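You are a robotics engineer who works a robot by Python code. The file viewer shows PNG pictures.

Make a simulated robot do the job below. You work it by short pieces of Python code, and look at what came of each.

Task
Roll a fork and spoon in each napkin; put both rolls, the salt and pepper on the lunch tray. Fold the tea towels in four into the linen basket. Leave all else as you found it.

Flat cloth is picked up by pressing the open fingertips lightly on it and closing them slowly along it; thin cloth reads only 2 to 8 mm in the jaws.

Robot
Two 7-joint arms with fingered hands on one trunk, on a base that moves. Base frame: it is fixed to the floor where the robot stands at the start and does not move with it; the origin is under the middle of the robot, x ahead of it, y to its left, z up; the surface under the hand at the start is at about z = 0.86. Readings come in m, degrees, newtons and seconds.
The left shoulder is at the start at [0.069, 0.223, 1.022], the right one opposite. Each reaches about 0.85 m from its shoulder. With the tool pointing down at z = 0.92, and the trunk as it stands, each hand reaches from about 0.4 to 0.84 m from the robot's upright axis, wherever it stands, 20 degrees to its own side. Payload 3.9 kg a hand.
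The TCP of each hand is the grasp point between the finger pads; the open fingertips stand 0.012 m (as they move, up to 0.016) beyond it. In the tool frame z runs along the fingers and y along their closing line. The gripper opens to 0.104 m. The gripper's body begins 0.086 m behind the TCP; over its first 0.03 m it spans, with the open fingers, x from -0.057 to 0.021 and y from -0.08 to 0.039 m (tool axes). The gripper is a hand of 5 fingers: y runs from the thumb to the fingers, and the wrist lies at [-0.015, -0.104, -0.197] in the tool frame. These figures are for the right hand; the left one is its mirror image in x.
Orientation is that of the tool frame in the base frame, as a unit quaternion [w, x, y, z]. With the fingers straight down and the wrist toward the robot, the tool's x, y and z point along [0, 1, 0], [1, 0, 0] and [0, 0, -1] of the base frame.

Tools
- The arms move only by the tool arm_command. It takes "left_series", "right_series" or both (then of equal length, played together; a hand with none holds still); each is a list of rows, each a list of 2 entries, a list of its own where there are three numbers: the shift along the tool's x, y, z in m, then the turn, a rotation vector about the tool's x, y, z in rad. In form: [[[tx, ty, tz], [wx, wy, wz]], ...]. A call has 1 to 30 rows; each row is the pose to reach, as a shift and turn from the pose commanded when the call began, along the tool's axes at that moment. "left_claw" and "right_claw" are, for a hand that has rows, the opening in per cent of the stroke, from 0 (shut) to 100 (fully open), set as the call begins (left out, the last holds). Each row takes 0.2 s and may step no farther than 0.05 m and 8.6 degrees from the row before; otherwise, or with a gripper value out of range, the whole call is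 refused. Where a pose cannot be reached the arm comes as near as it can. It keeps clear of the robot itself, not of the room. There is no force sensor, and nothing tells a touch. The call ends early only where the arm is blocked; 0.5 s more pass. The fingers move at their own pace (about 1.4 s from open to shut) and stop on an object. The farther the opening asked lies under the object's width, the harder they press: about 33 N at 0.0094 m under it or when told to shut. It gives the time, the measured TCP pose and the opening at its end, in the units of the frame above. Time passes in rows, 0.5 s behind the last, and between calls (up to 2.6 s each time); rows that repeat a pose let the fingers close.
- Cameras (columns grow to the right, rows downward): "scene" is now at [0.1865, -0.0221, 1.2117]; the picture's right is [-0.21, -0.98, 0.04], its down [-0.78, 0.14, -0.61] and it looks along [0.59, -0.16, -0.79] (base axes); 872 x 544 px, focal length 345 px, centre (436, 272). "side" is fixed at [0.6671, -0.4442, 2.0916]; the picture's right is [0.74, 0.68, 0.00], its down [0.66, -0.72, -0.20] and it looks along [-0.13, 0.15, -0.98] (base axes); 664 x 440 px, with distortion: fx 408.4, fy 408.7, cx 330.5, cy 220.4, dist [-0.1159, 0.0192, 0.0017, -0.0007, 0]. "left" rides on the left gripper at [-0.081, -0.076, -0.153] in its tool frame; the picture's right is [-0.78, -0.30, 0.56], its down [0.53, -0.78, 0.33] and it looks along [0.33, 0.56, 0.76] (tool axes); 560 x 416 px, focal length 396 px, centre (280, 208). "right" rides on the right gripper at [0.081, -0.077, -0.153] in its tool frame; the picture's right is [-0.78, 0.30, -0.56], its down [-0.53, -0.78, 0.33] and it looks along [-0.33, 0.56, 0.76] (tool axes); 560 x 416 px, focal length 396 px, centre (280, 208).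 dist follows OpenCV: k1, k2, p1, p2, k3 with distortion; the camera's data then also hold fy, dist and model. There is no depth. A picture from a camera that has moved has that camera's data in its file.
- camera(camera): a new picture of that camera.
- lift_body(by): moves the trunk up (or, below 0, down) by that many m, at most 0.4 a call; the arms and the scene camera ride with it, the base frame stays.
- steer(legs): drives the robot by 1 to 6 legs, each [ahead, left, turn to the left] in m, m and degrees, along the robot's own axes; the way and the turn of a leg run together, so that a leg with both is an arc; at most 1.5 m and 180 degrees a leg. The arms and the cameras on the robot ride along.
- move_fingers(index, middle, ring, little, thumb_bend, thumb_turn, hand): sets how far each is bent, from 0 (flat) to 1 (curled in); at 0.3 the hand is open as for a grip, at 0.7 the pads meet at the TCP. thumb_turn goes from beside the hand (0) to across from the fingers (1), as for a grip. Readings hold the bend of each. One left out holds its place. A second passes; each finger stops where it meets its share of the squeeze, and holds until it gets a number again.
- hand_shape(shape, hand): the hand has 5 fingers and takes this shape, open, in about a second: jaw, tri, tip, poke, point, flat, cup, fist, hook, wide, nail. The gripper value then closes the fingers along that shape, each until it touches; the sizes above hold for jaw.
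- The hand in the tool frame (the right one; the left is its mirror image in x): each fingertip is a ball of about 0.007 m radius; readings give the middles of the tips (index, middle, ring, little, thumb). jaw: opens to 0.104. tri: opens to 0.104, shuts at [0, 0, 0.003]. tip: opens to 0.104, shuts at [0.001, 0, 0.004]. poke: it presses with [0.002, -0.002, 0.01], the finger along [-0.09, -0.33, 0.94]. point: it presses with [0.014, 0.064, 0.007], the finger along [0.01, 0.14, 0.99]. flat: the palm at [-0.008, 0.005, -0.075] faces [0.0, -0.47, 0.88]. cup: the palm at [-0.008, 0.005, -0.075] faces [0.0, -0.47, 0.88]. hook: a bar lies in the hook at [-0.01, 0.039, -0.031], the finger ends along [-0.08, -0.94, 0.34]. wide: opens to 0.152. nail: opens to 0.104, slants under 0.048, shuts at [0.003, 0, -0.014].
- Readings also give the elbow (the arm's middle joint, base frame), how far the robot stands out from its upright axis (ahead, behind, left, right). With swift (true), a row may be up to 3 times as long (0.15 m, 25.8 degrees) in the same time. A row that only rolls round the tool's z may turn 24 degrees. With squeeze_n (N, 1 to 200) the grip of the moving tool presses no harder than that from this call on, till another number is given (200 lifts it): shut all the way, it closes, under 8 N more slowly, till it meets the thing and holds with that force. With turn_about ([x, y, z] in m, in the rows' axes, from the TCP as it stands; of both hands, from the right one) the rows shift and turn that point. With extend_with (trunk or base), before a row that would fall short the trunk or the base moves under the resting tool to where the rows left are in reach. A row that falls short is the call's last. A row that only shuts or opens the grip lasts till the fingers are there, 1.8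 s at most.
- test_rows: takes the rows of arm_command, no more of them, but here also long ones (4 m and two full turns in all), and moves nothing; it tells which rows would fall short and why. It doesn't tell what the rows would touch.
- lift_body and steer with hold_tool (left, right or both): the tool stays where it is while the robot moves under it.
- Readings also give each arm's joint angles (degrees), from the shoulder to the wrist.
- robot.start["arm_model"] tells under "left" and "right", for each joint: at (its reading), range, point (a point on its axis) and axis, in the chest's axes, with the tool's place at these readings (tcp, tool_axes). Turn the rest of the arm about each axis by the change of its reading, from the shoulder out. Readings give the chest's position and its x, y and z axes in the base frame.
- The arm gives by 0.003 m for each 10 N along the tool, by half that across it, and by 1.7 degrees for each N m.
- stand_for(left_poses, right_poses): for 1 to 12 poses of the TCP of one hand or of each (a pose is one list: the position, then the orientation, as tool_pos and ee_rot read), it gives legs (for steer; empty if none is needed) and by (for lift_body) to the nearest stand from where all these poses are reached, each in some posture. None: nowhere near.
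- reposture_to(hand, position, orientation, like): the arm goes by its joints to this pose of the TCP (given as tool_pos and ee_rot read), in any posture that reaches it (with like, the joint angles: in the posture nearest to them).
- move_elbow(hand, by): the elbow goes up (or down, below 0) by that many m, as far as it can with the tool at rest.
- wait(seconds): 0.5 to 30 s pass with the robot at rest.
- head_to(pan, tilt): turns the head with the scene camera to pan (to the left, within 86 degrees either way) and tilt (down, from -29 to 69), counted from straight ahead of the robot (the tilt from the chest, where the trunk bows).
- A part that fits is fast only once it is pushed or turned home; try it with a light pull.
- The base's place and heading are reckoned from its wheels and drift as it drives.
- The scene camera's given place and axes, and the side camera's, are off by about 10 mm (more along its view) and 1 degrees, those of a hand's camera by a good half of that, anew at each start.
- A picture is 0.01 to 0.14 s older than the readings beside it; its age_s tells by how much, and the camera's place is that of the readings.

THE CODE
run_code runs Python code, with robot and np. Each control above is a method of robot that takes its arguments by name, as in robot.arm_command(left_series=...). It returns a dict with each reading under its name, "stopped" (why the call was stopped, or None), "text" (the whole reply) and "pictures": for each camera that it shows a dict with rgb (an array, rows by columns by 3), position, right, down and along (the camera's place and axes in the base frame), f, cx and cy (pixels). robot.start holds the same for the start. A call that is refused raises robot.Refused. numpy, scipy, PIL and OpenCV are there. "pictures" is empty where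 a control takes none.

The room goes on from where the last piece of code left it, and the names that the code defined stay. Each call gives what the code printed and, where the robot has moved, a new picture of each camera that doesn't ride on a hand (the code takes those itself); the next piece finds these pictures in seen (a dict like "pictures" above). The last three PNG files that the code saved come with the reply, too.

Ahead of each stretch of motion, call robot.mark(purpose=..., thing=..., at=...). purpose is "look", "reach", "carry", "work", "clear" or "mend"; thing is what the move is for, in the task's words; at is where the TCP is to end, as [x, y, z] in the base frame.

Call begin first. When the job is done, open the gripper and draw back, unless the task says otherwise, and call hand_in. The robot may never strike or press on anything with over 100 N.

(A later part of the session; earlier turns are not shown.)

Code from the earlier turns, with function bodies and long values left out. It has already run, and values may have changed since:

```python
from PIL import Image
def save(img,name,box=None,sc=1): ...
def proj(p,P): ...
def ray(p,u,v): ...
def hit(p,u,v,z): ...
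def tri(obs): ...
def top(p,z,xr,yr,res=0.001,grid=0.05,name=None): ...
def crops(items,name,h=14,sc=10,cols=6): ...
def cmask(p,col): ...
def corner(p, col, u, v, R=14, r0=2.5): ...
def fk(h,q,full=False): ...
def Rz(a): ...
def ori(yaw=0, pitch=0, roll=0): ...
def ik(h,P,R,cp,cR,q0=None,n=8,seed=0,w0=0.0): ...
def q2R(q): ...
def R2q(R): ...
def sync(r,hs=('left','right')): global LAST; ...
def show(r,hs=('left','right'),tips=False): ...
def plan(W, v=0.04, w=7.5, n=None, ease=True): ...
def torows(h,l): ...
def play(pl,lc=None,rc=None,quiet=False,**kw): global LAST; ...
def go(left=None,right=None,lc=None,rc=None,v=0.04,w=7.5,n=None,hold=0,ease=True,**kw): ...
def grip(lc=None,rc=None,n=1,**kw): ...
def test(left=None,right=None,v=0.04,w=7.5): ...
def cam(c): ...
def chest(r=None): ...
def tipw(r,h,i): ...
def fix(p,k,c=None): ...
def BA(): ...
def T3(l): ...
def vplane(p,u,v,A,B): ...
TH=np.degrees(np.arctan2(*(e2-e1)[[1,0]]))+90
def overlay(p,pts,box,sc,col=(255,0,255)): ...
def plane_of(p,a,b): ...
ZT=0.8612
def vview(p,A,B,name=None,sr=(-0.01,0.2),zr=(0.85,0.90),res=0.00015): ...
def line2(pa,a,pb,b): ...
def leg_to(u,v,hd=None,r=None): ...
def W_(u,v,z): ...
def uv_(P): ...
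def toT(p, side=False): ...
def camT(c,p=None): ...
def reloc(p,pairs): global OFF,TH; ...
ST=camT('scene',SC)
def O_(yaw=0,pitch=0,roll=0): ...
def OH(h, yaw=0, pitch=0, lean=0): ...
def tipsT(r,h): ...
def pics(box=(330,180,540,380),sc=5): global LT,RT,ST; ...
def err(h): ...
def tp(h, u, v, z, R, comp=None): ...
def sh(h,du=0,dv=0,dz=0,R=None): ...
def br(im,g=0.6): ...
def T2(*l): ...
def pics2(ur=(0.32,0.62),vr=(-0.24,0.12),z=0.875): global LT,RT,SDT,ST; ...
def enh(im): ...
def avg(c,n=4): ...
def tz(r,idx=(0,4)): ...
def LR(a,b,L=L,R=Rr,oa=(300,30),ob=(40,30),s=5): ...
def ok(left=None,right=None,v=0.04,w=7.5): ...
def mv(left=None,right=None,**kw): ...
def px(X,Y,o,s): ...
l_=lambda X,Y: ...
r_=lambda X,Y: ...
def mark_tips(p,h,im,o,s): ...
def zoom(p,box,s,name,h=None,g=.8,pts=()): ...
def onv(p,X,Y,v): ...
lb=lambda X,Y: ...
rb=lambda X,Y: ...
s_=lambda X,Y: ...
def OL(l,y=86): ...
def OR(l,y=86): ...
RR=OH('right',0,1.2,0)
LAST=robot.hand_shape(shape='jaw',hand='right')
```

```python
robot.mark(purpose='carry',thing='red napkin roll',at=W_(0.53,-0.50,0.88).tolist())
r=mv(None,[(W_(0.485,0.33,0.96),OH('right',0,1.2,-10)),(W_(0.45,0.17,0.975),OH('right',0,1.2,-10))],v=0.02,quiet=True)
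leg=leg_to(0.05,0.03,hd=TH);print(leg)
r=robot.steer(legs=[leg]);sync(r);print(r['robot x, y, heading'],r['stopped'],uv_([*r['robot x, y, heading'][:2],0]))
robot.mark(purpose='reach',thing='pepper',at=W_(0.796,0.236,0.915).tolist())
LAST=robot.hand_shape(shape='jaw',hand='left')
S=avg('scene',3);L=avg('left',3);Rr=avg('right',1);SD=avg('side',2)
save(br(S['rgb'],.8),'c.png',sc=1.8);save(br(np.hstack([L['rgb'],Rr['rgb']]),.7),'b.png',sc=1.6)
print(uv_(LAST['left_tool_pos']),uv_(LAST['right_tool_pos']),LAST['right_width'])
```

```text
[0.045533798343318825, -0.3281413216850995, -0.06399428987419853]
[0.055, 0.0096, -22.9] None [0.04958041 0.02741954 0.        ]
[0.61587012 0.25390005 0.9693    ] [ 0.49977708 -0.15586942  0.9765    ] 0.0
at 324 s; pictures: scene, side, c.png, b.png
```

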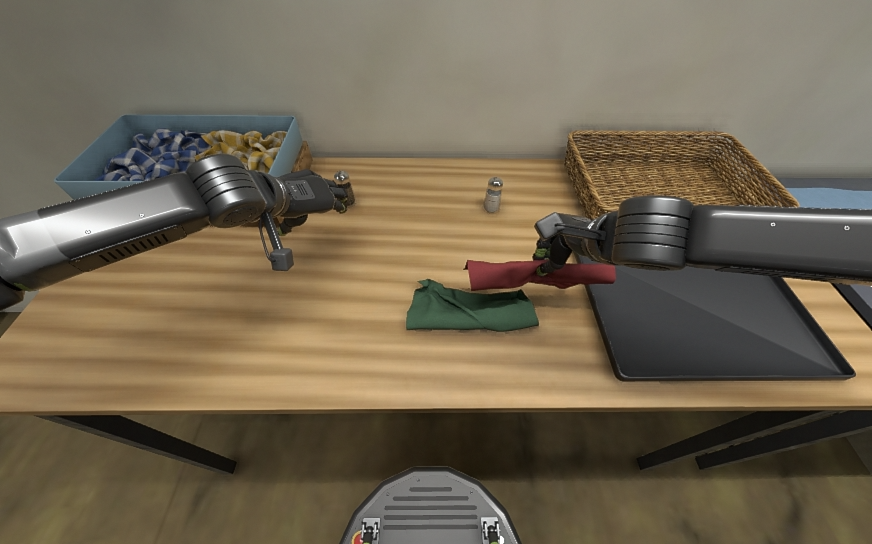

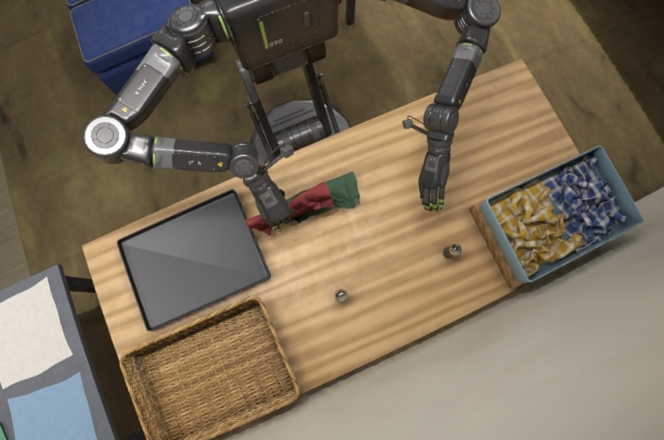

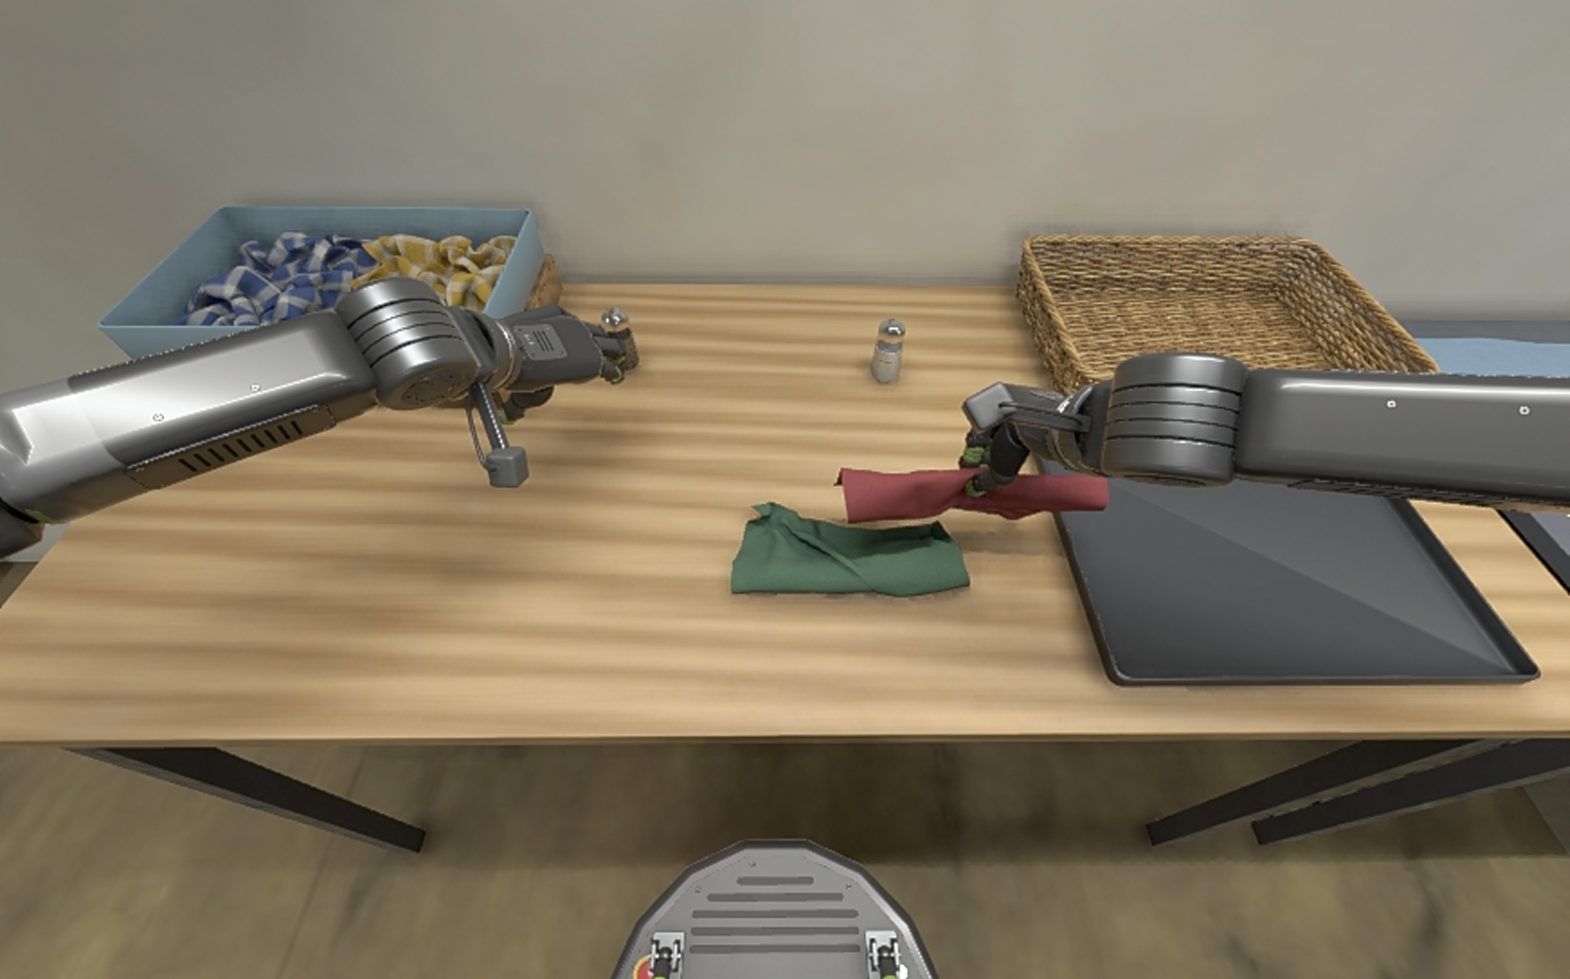

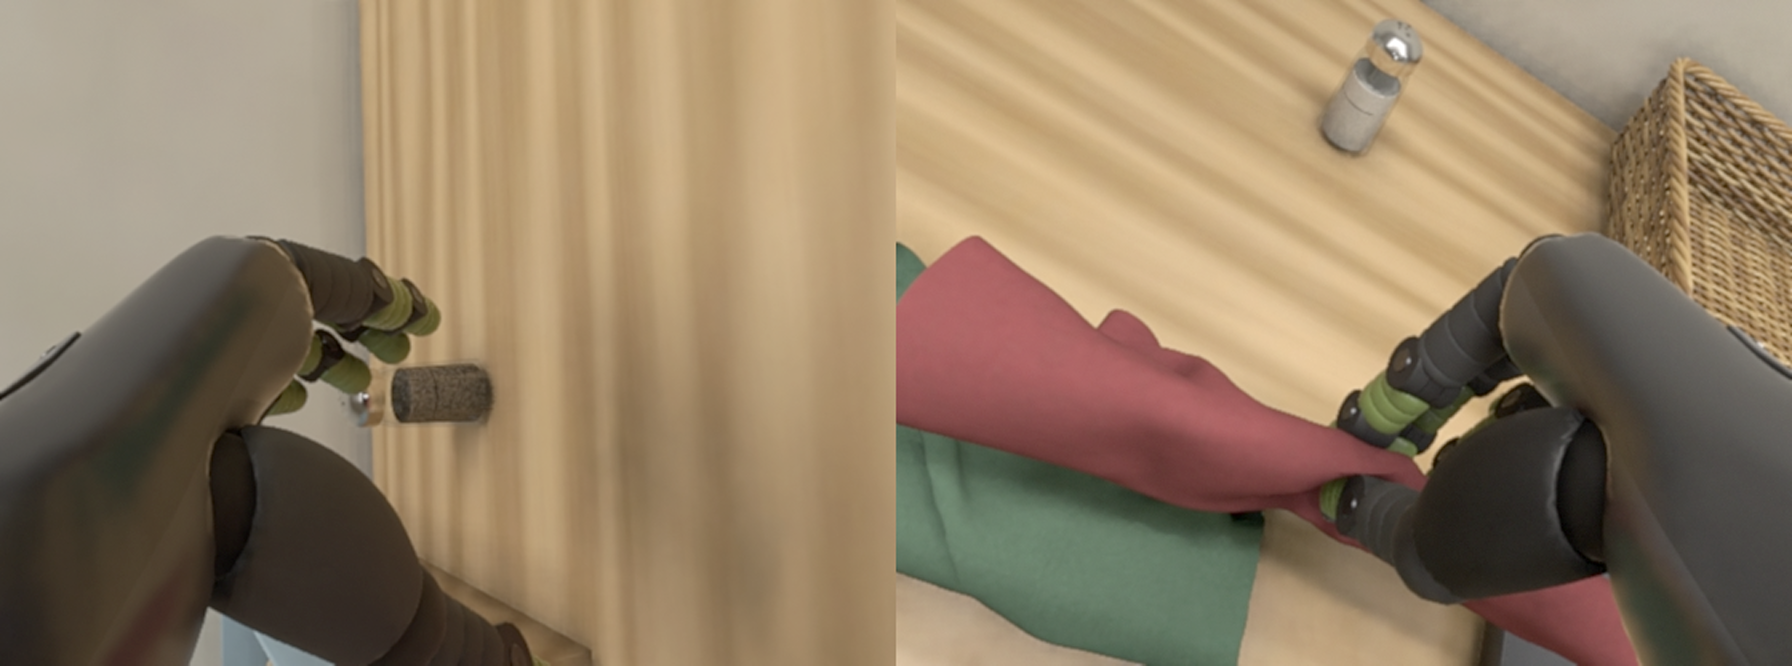

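```python
lb=lambda X,Y:(L,*px(X,Y,(0,0),1.6)); rb=lambda X,Y:(Rr,*px(X-896,Y,(0,0),1.6)); sb=lambda X,Y:(S,*px(X,Y,(0,0),1.8))
print('pepper cap');T2(lb(358,408),sb(614,319));T2(lb(358,408),sb(614,319),(SD,455,249.5))
print('base',hit(*lb(493,392),ZT), hit(*lb(476,363),ZT),hit(*lb(478,423),ZT))
print('salt cap');T2(rb(1397,44),sb(891,330));T2(rb(1397,44),sb(891,330),(SD,341.5,295.5))
print('base',hit(*rb(1340,151),ZT),hit(*sb(884,383),ZT))
print('tray',hit(*sb(1114,683),0.88),hit(*sb(1538,677),0.88))
def cyl(c,r=0.0175,zs=(ZT,ZT+0.06,ZT+0.095)):
    return [[c[0]+r*np.cos(a),c[1]+r*np.sin(a),z] for z in zs for a in np.arange(0,6.28,0.785)]
a=zoom(L,(190,200,330,290),6,None,pts=cyl((0.796,0.236)));b=zoom(S,(310,160,380,215),10,None,pts=cyl((0.796,0.236)))
Image.fromarray(np.hstack([a,b[:540]])).save('a.png')
a=zoom(Rr,(240,0,360,110),6,None,pts=cyl((0.768,-0.118)));b=zoom(S,(460,160,530,226),10,None,pts=cyl((0.768,-0.118)))
Image.fromarray(np.hstack([a,b])).save('b.png')
```

```text
pepper cap
[0.8022 0.2382 0.9313] [[1.9, -2.7], [-1.2, -0.8]]
[0.7891 0.2354 0.9379] [[0.2, -5.3], [-1.5, 0.4], [0.7, 0.1]]
base [0.7694416  0.23379404 0.8612    ] [0.78780671 0.21596665 0.8612    ] [0.78778748 0.25273938 0.8612    ]
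salt cap
[ 0.774  -0.1178  0.9364] [[0.3, -0.1], [-0.1, 0.1]]
[ 0.7703 -0.1168  0.9389] [[-0.2, -0.8], [-0.2, 0.2], [-0.3, 0.1]]
base [ 0.75482244 -0.12097887  0.8612    ] [ 0.7589693  -0.11812877  0.8612    ]
tray [ 0.3408859  -0.28131679  0.88      ] [ 0.3457377  -0.67833965  0.88      ]
at 324 s; pictures: a.png, b.png
```

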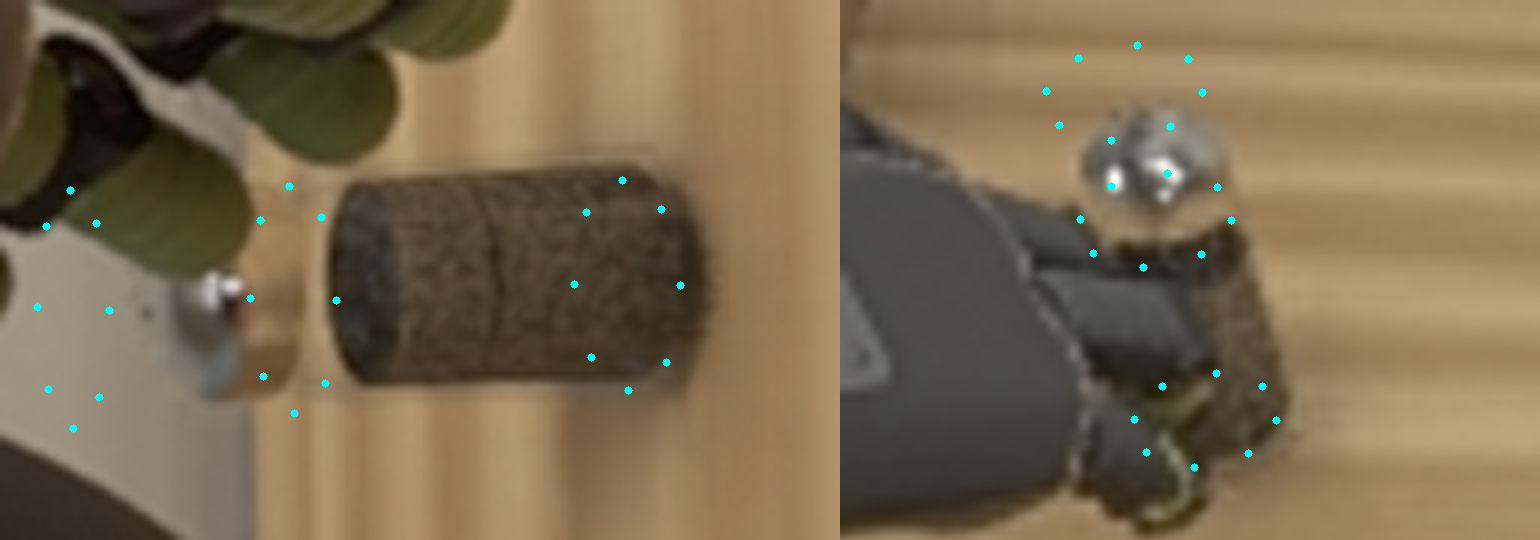

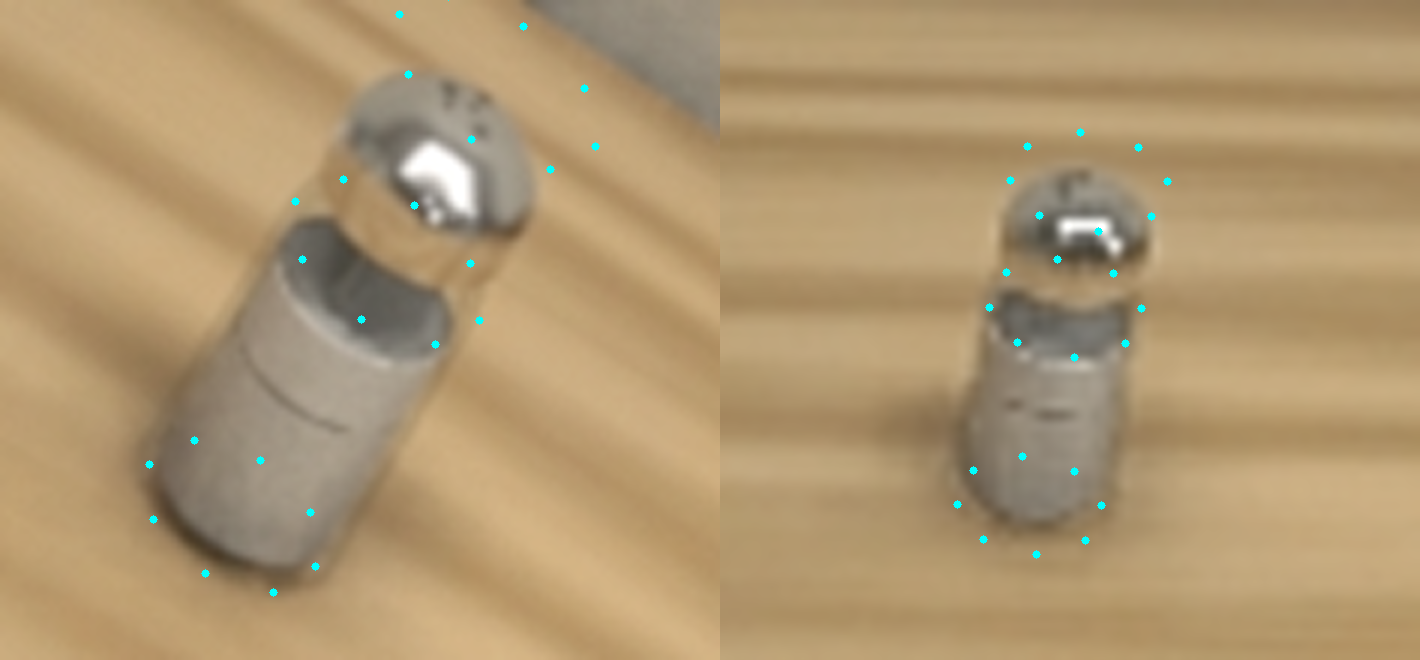

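```python
Rk=OH('left',60,0,35);zt=Rz(-TH)@Rk[:,2];print(zt)
hd=zt*[1,1,0];hd/=np.linalg.norm(hd)
Gp=np.array([0.791,0.2345,0.903])-hd*0.004
robot.mark(purpose='reach',thing='pepper',at=W_(*Gp).tolist())
r=mv([(W_(*(Gp-zt*0.085)),Rk),(W_(*(Gp-zt*0.04)),Rk),(W_(*Gp),Rk)],None,lc=75,v=[0.028,0.02,0.014])
print(np.array([uv_(tipw(LAST,'left',i)) for i in range(5)]).round(4))
S=avg('scene',3);L=avg('left',2)
zoom(L,(170,150,450,400),4,'a.png','left');zoom(S,(290,150,390,230),10,'b.png','left')
```

```text
[ 0.49673176  0.28678822 -0.81915204]
t 327.7 stopped None
  left pos [0.816, -0.0921, 0.9053] err mm [2.  1.4 2.3] rot err 0.3 w 0.0786 bend [0.4, 0.4, 0.4, 0.4, 0.39, 0.99] q [70.7, 19.7, -80.2, 37.0, 84.8, -28.4, -60.1] elb [0.465, 0.1775, 1.1484]
[[0.8106 0.1933 0.899 ]
 [0.822  0.2003 0.9085]
 [0.8314 0.2051 0.9203]
 [0.8363 0.2078 0.942 ]
 [0.7665 0.2764 0.9027]]
at 328 s; pictures: scene, side, a.png, b.png
```

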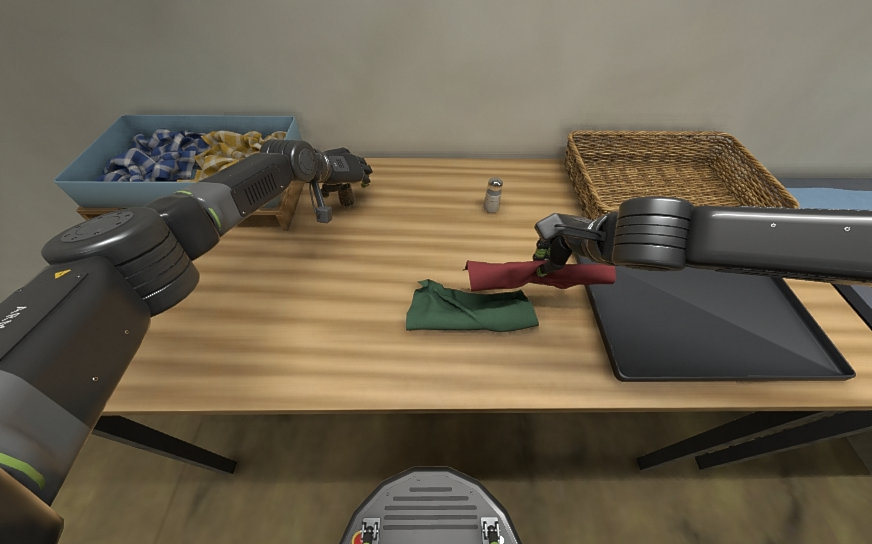

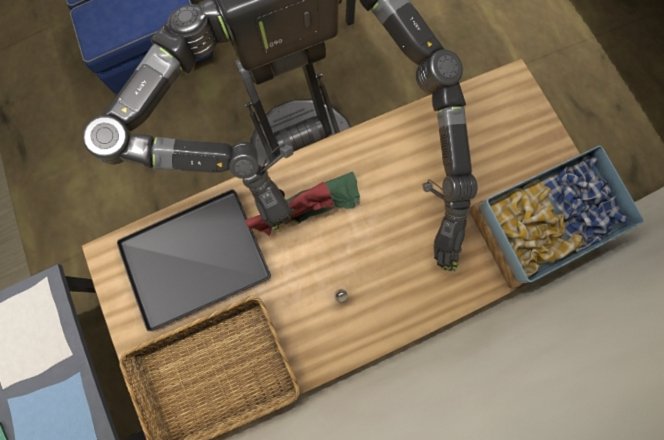

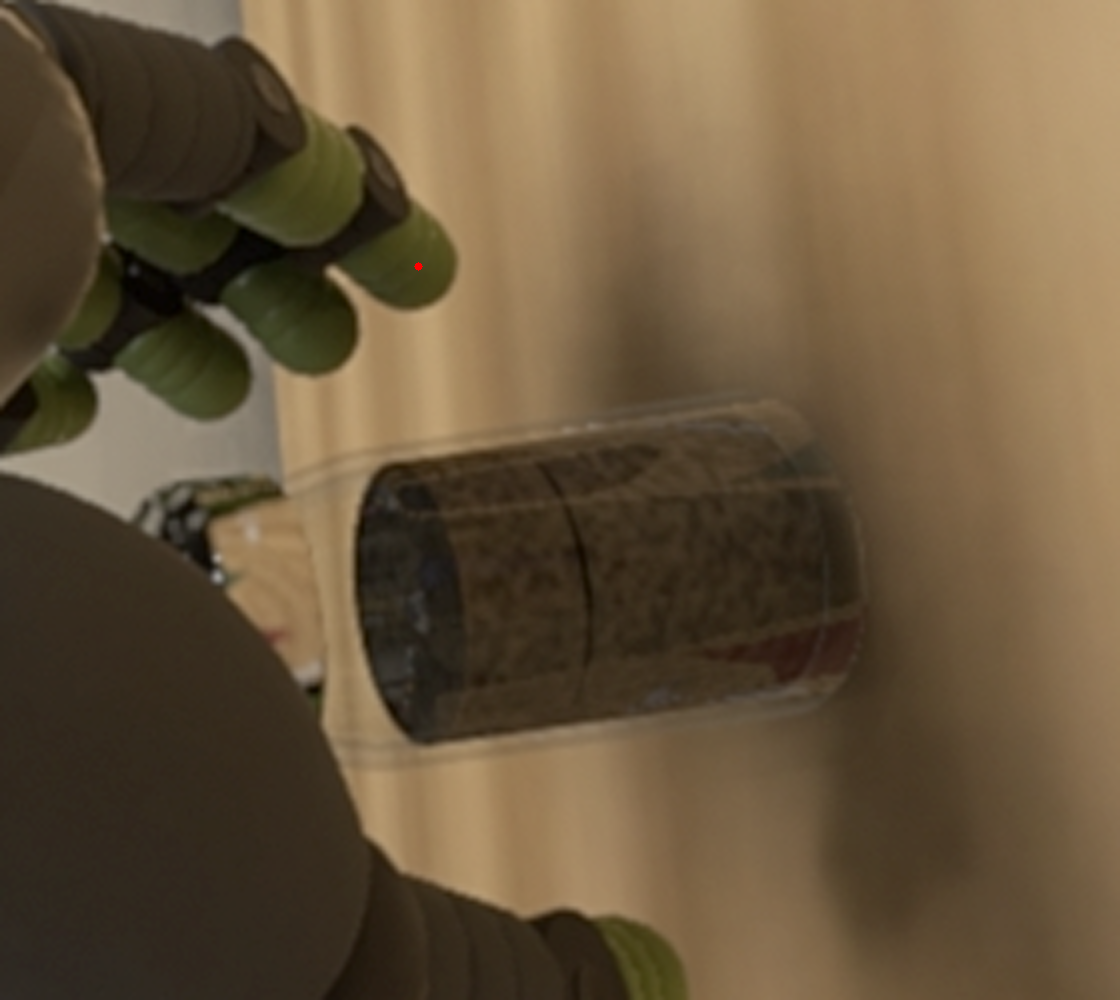

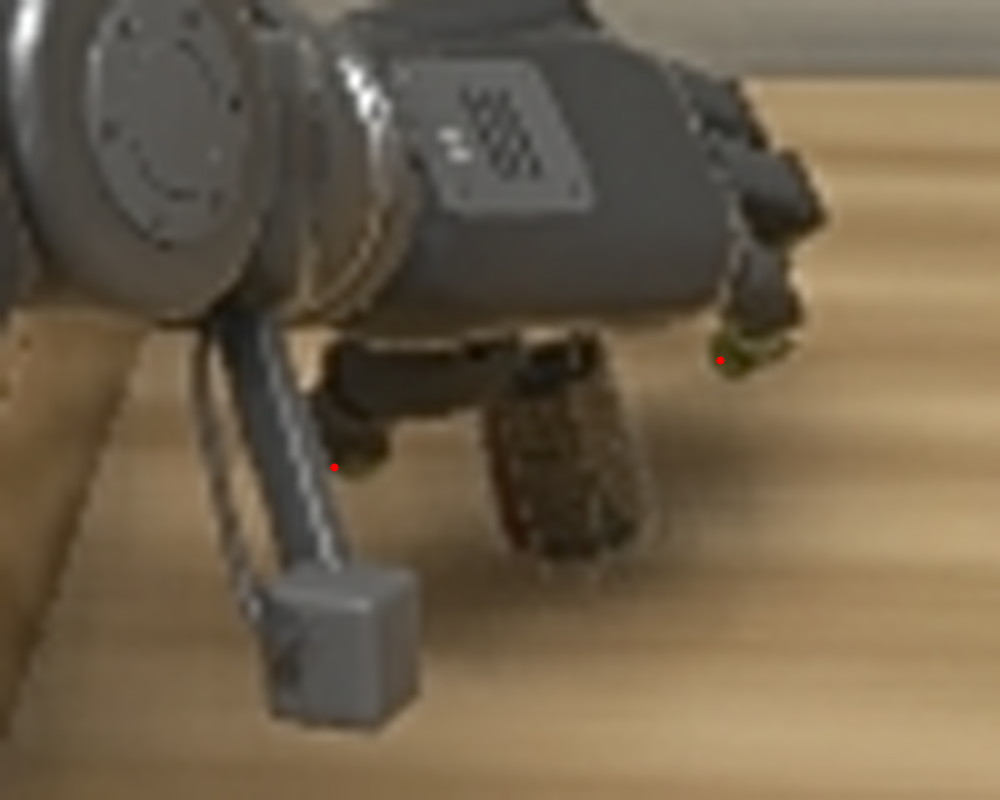

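```python
l_=lambda X,Y:(L,*px(X,Y,(170,150),4))
a=hit(*l_(775,393),ZT+0.002);b=hit(*l_(822,715),ZT+0.002);c=hit(*l_(868,570),ZT+0.002);print(a,b,c,(a+b)/2,np.linalg.norm(a-b))
cen=(a+b)/2;tcp=uv_(LAST['left_tool_pos']);print('centre - tcp along approach, across',(cen-tcp)@hd,(cen-tcp)@(Rz(-TH)@Rk[:,1]))
d_=np.clip((cen-tcp)@hd-0.004,-0.006,0.006)
if abs(d_)>0.003: r=go([sh('left',*(hd*d_))],None,v=0.01,quiet=True)
r=grip(0,None,n=1,squeeze_n=10);print(LAST['left_fingertips'])
robot.mark(purpose='carry',thing='pepper',at=W_(0.46,-0.325,0.91).tolist())
r=mv([sh('left',-0.004,0,0.03)],None,v=0.012)
S=avg('scene',2);L=avg('left',2)
zoom(L,(170,150,450,400),4,'a.png','left');zoom(S,(290,140,390,230),10,'b.png','left')
```

```text
[0.78386531 0.21506149 0.8632    ] [0.78262485 0.2550653  0.8632    ] [0.77053836 0.23710434 0.8632    ] [0.78324508 0.23506339 0.8632    ] 0.04002303823220646
centre - tcp along approach, across -0.0046238667762563525 -0.0032518667045122788
t 330.9 stopped None
  left pos [0.8086, -0.093, 0.9047] err mm [0.6 1.2 1.7] rot err 0.3 w 0.0286 bend [0.6, 0.59, 0.64, 0.64, 0.57, 1.0] q [70.7, 21.2, -81.7, 40.5, 82.1, -27.9, -55.6] elb [0.4643, 0.1839, 1.1472]
[[-0.0057, 0.0198, 0.0042], [0.0118, 0.0208, 0.0036], [0.0271, 0.0159, 0.0001], [0.0422, 0.0166, -0.0121], [-0.0004, -0.0262, 0.0035]]
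t 332.2 stopped None
  left pos [0.8051, -0.0895, 0.934] err mm [0.8 3.1 1. ] rot err 0.4 w 0.0293 bend [0.61, 0.59, 0.64, 0.64, 0.56, 1.0] q [73.3, 24.8, -82.9, 48.0, 77.4, -30.5, -47.9] elb [0.4694, 0.2034, 1.1647]
at 332 s; pictures: scene, side, a.png, b.png
```

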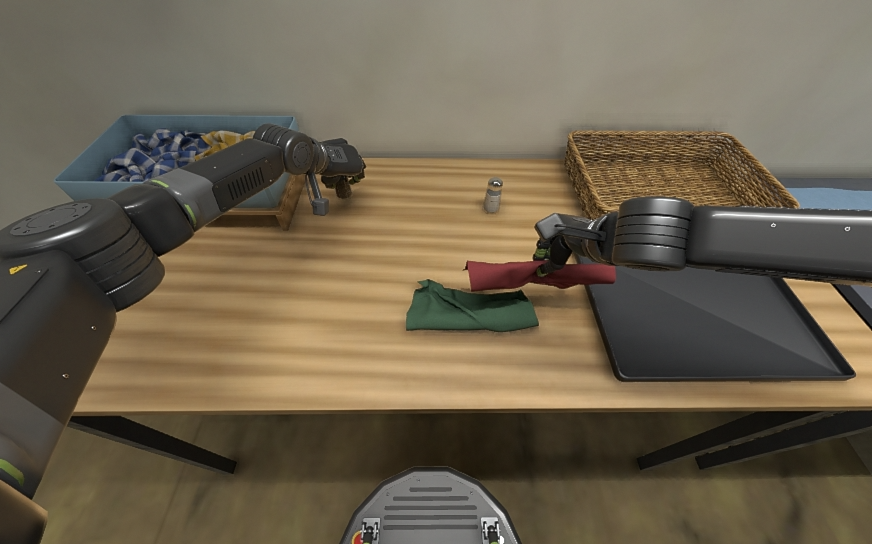

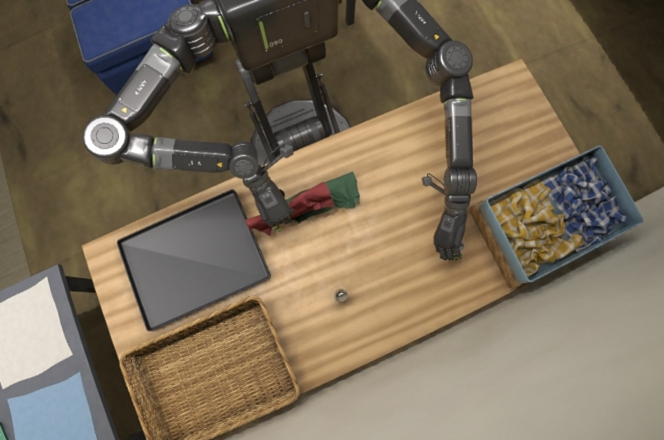

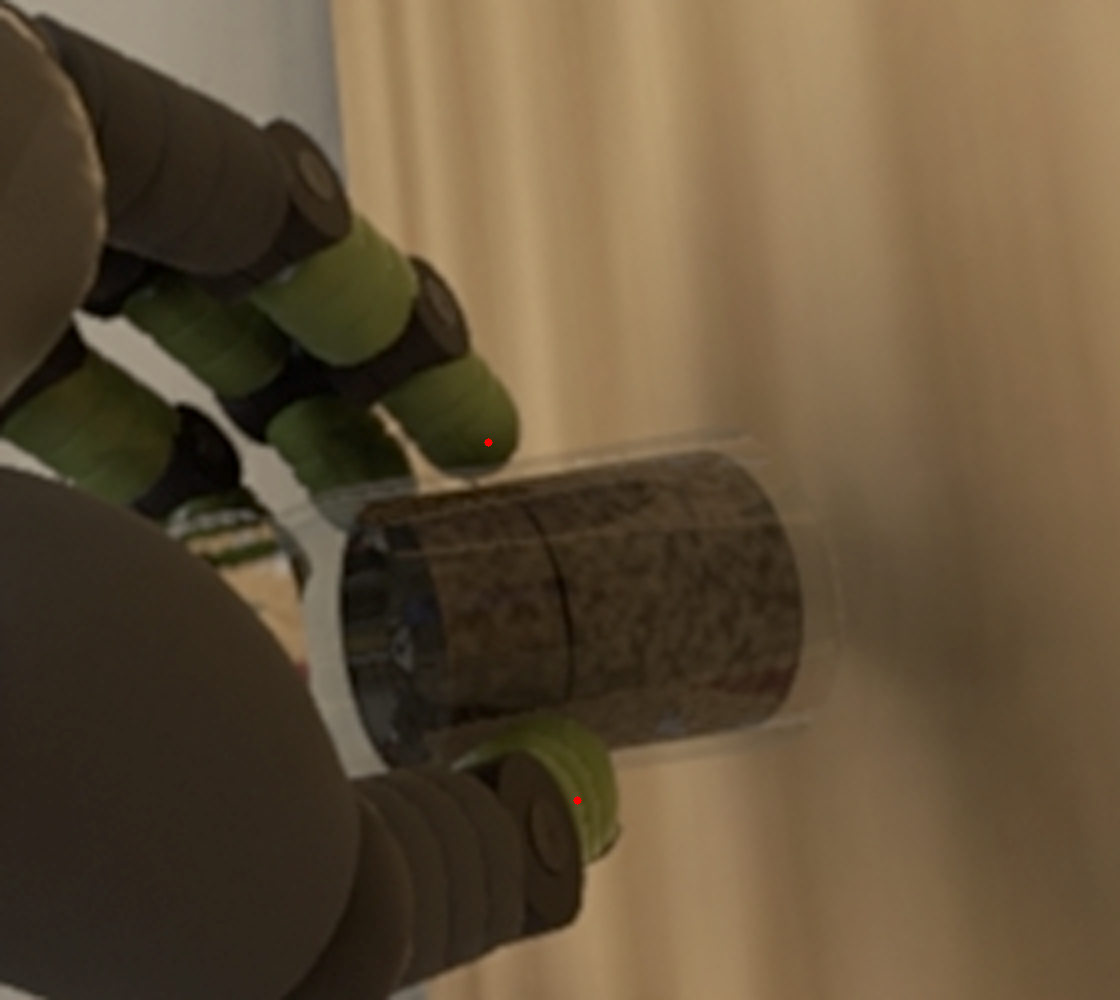

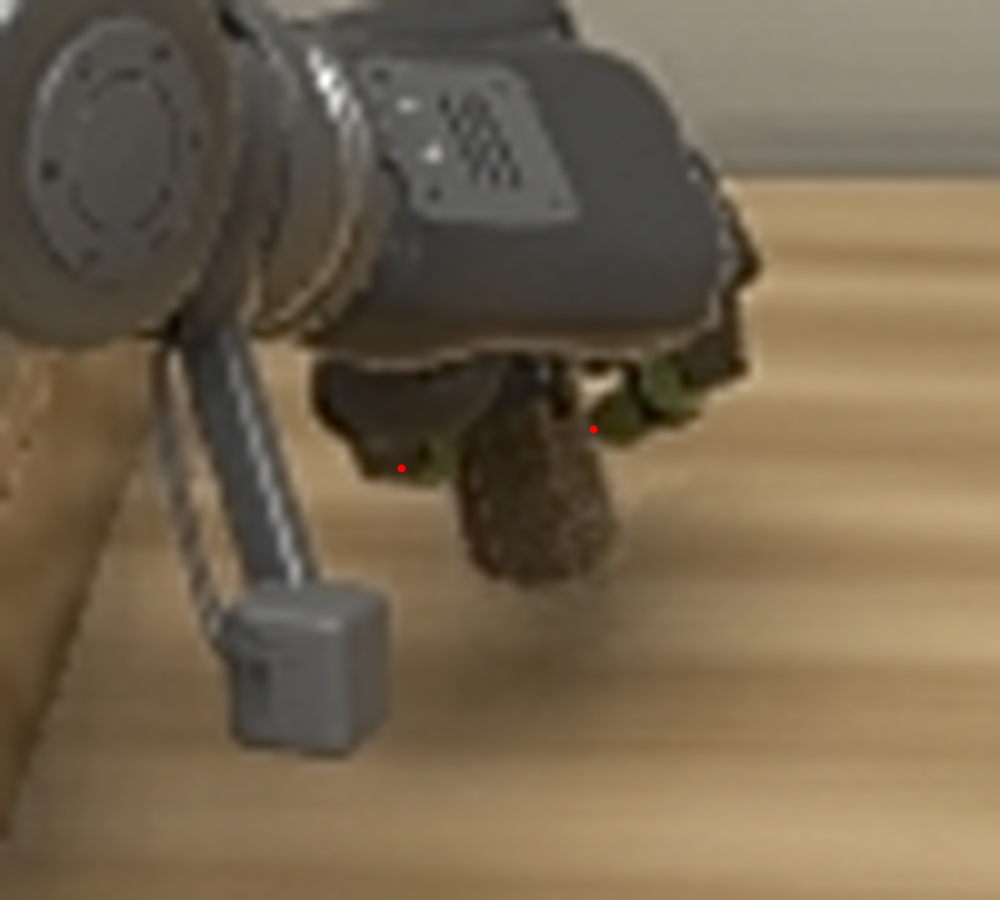

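```python
r=mv([(W_(0.74,0.24,0.975),Rk),(W_(0.58,0.30,0.99),Rk)],None,v=0.03,quiet=True)
robot.mark(purpose='carry',thing='red napkin roll',at=W_(0.55,-0.51,0.885).tolist())
leg=leg_to(0.04,-0.13,hd=TH);print(leg)
r=robot.steer(legs=[leg]);sync(r);print(r['time'],r['robot x, y, heading'],r['stopped'],uv_([*r['robot x, y, heading'][:2],0]))
RRr=OH('right',0,1.2,-10)
r=mv(None,[(W_(0.475,-0.42,0.972),RRr),(W_(0.46,-0.505,0.945),RRr)],v=0.025)
S=avg('scene',3);L=avg('left',1);Rr=avg('right',2);SD=avg('side',2)
save(br(S['rgb'],.8),'c.png',sc=1.8);save(br(np.hstack([L['rgb'],Rr['rgb']]),.7),'b.png',sc=1.6)
a=top(SD,0.90,(0.30,0.68),(-0.72,-0.24),res=0.0006,grid=0.02);b=top(S,0.90,(0.30,0.68),(-0.72,-0.24),res=0.0006,grid=0.02);Image.fromarray(br(np.hstack([a,b]),.7)).save('a.png')
```

```text
[-0.010080415434056533, -0.15738858207369935, -0.36399428987419924]
340.4 [-0.0143, -0.1322, -23.1] None [ 0.04192136 -0.13022268  0.        ]
t 342.8 stopped None
  right pos [0.2227, -0.641, 0.9445] err mm [ 0.9  0.6 -0.5] rot err 0.3 w 0.0 bend [0.7, 0.71, 0.71, 0.45, 0.68, 1.0] q [93.9, 85.7, -115.6, 114.2, 60.8, -33.5, 46.5] elb [-0.1793, -0.6578, 1.2399]
at 344 s; pictures: scene, side, c.png, b.png, a.png
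```

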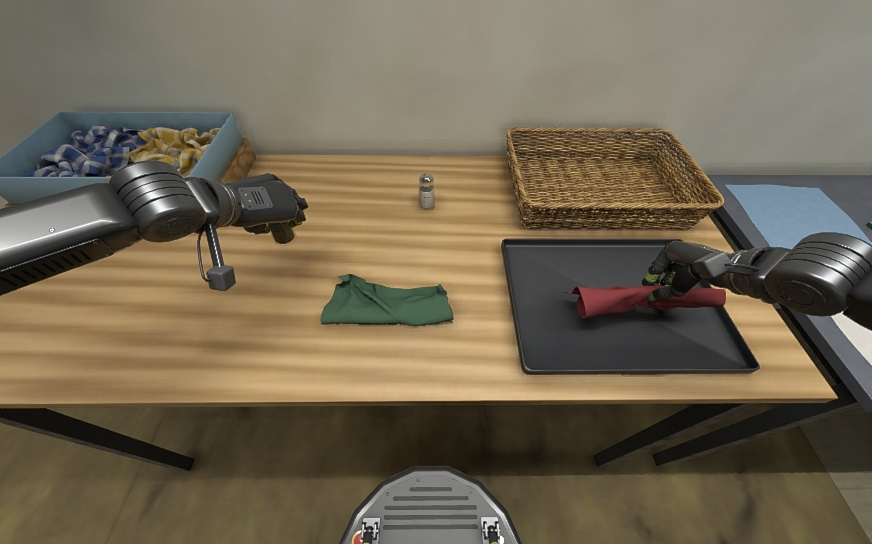

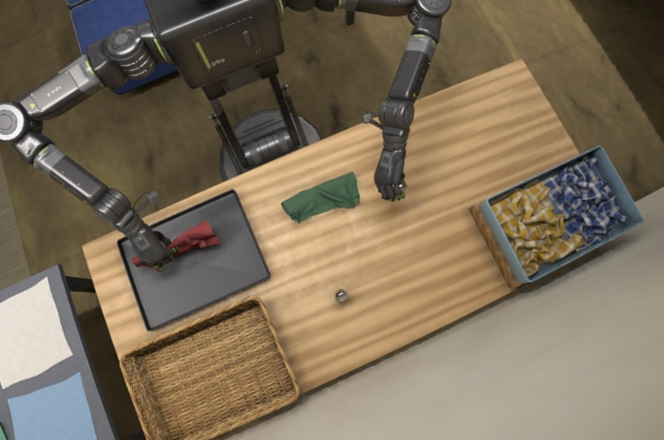

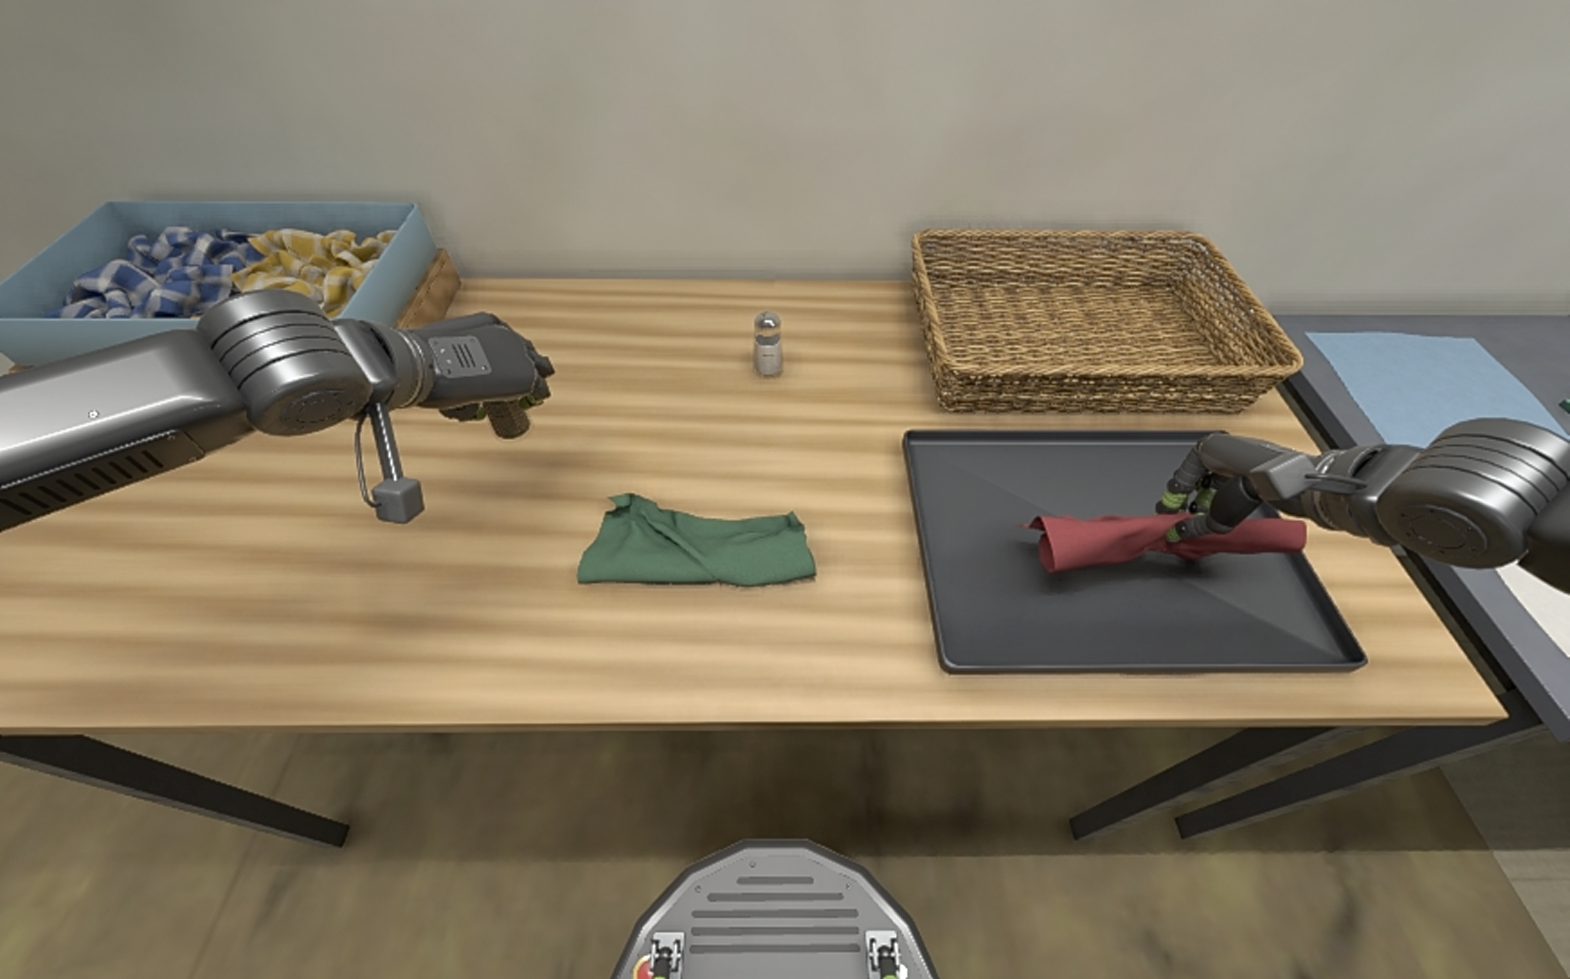

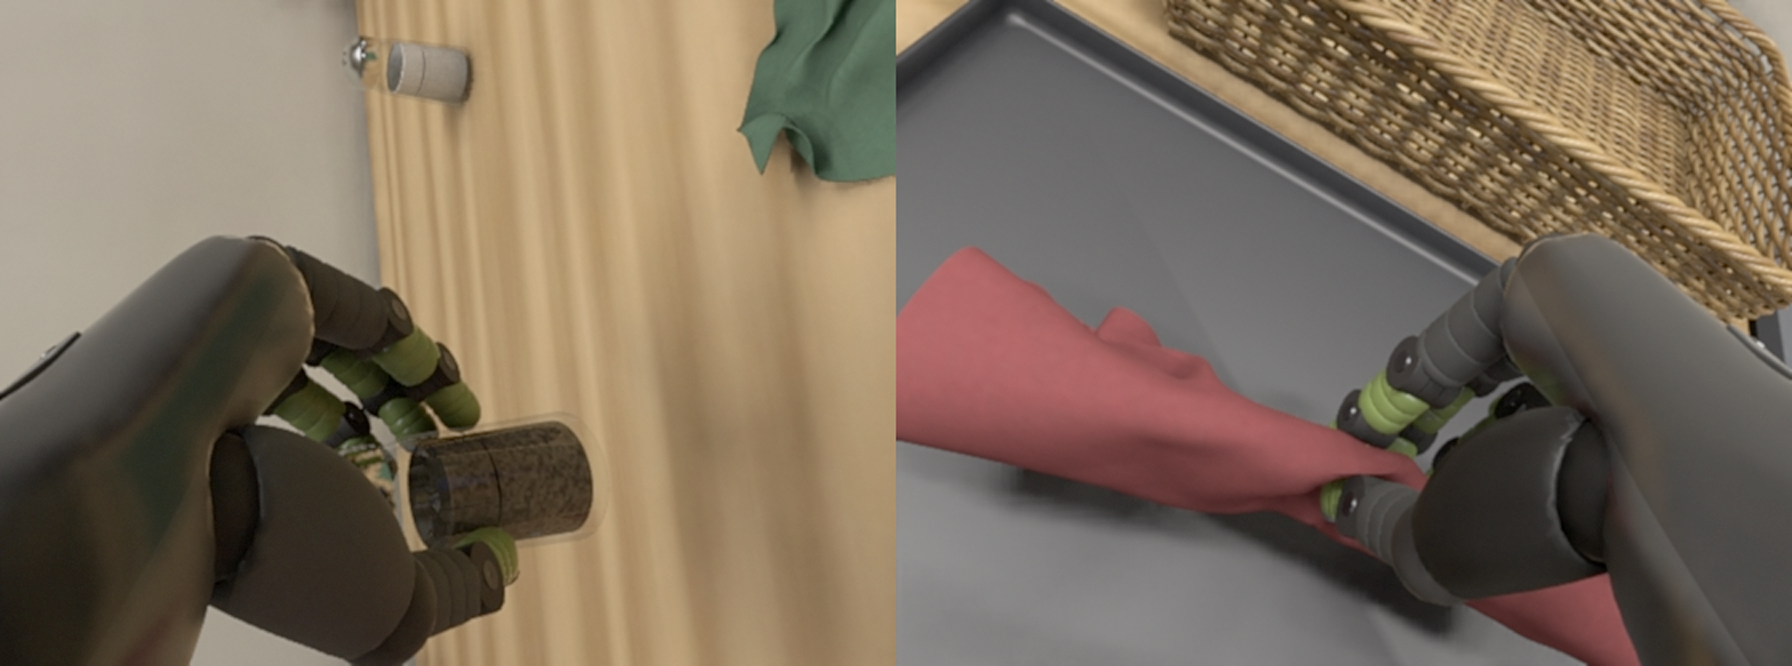

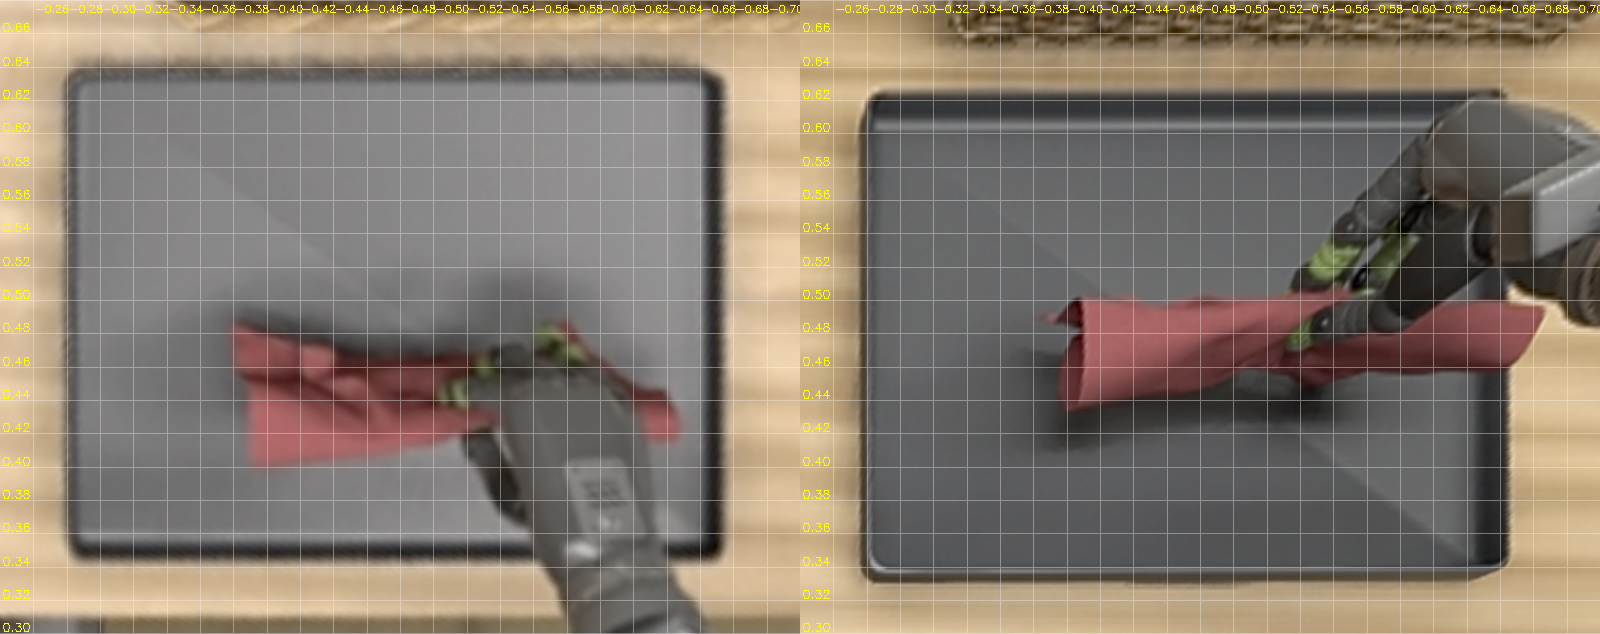

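```python
Rw=[(W_(0.455,-0.507,0.937),OH('right',0,-18,-10)),(W_(0.462,-0.507,0.920),OH('right',0,-28,-9)),(W_(0.495,-0.507,0.908),OH('right',0,-30,-8)),(W_(0.535,-0.507,0.899),OH('right',0,-28,-6)),(W_(0.558,-0.507,0.893),OH('right',0,-24,-4))]
r=mv(None,Rw,v=0.012,w=5)
print(np.array([uv_(tipw(LAST,'right',i)) for i in range(5)]).round(4))
def picsT():
    global S,L,Rr,SD
    S=avg('scene',3);L=avg('left',1);Rr=avg('right',2);SD=avg('side',2)
    zoom(S,(490,215,770,385),6,'c.png',g=.7);save(br(Rr['rgb'],.8),'b.png',sc=2)
    a=top(SD,0.878,(0.30,0.68),(-0.72,-0.24),res=0.0006,grid=0.02);b=top(S,0.878,(0.30,0.68),(-0.72,-0.24),res=0.0006,grid=0.02);Image.fromarray(br(np.hstack([a,b]),.7)).save('a.png')
picsT()
```

```text
t 347.9 stopped None
  right pos [0.3108, -0.6816, 0.8942] err mm [-0.2  0.6  1.2] rot err 0.2 w 0.0 bend [0.7, 0.71, 0.71, 0.45, 0.68, 1.0] q [91.8, 51.4, -118.7, 71.4, 99.1, -50.8, 20.2] elb [0.0125, -0.6539, 1.2431]
[[ 0.5593 -0.4992  0.8892]
 [ 0.5583 -0.5159  0.8889]
 [ 0.5566 -0.5341  0.8915]
 [ 0.5977 -0.551   0.8863]
 [ 0.5485 -0.5068  0.8955]]
at 349 s; pictures: scene, side, c.png, b.png, a.png
```

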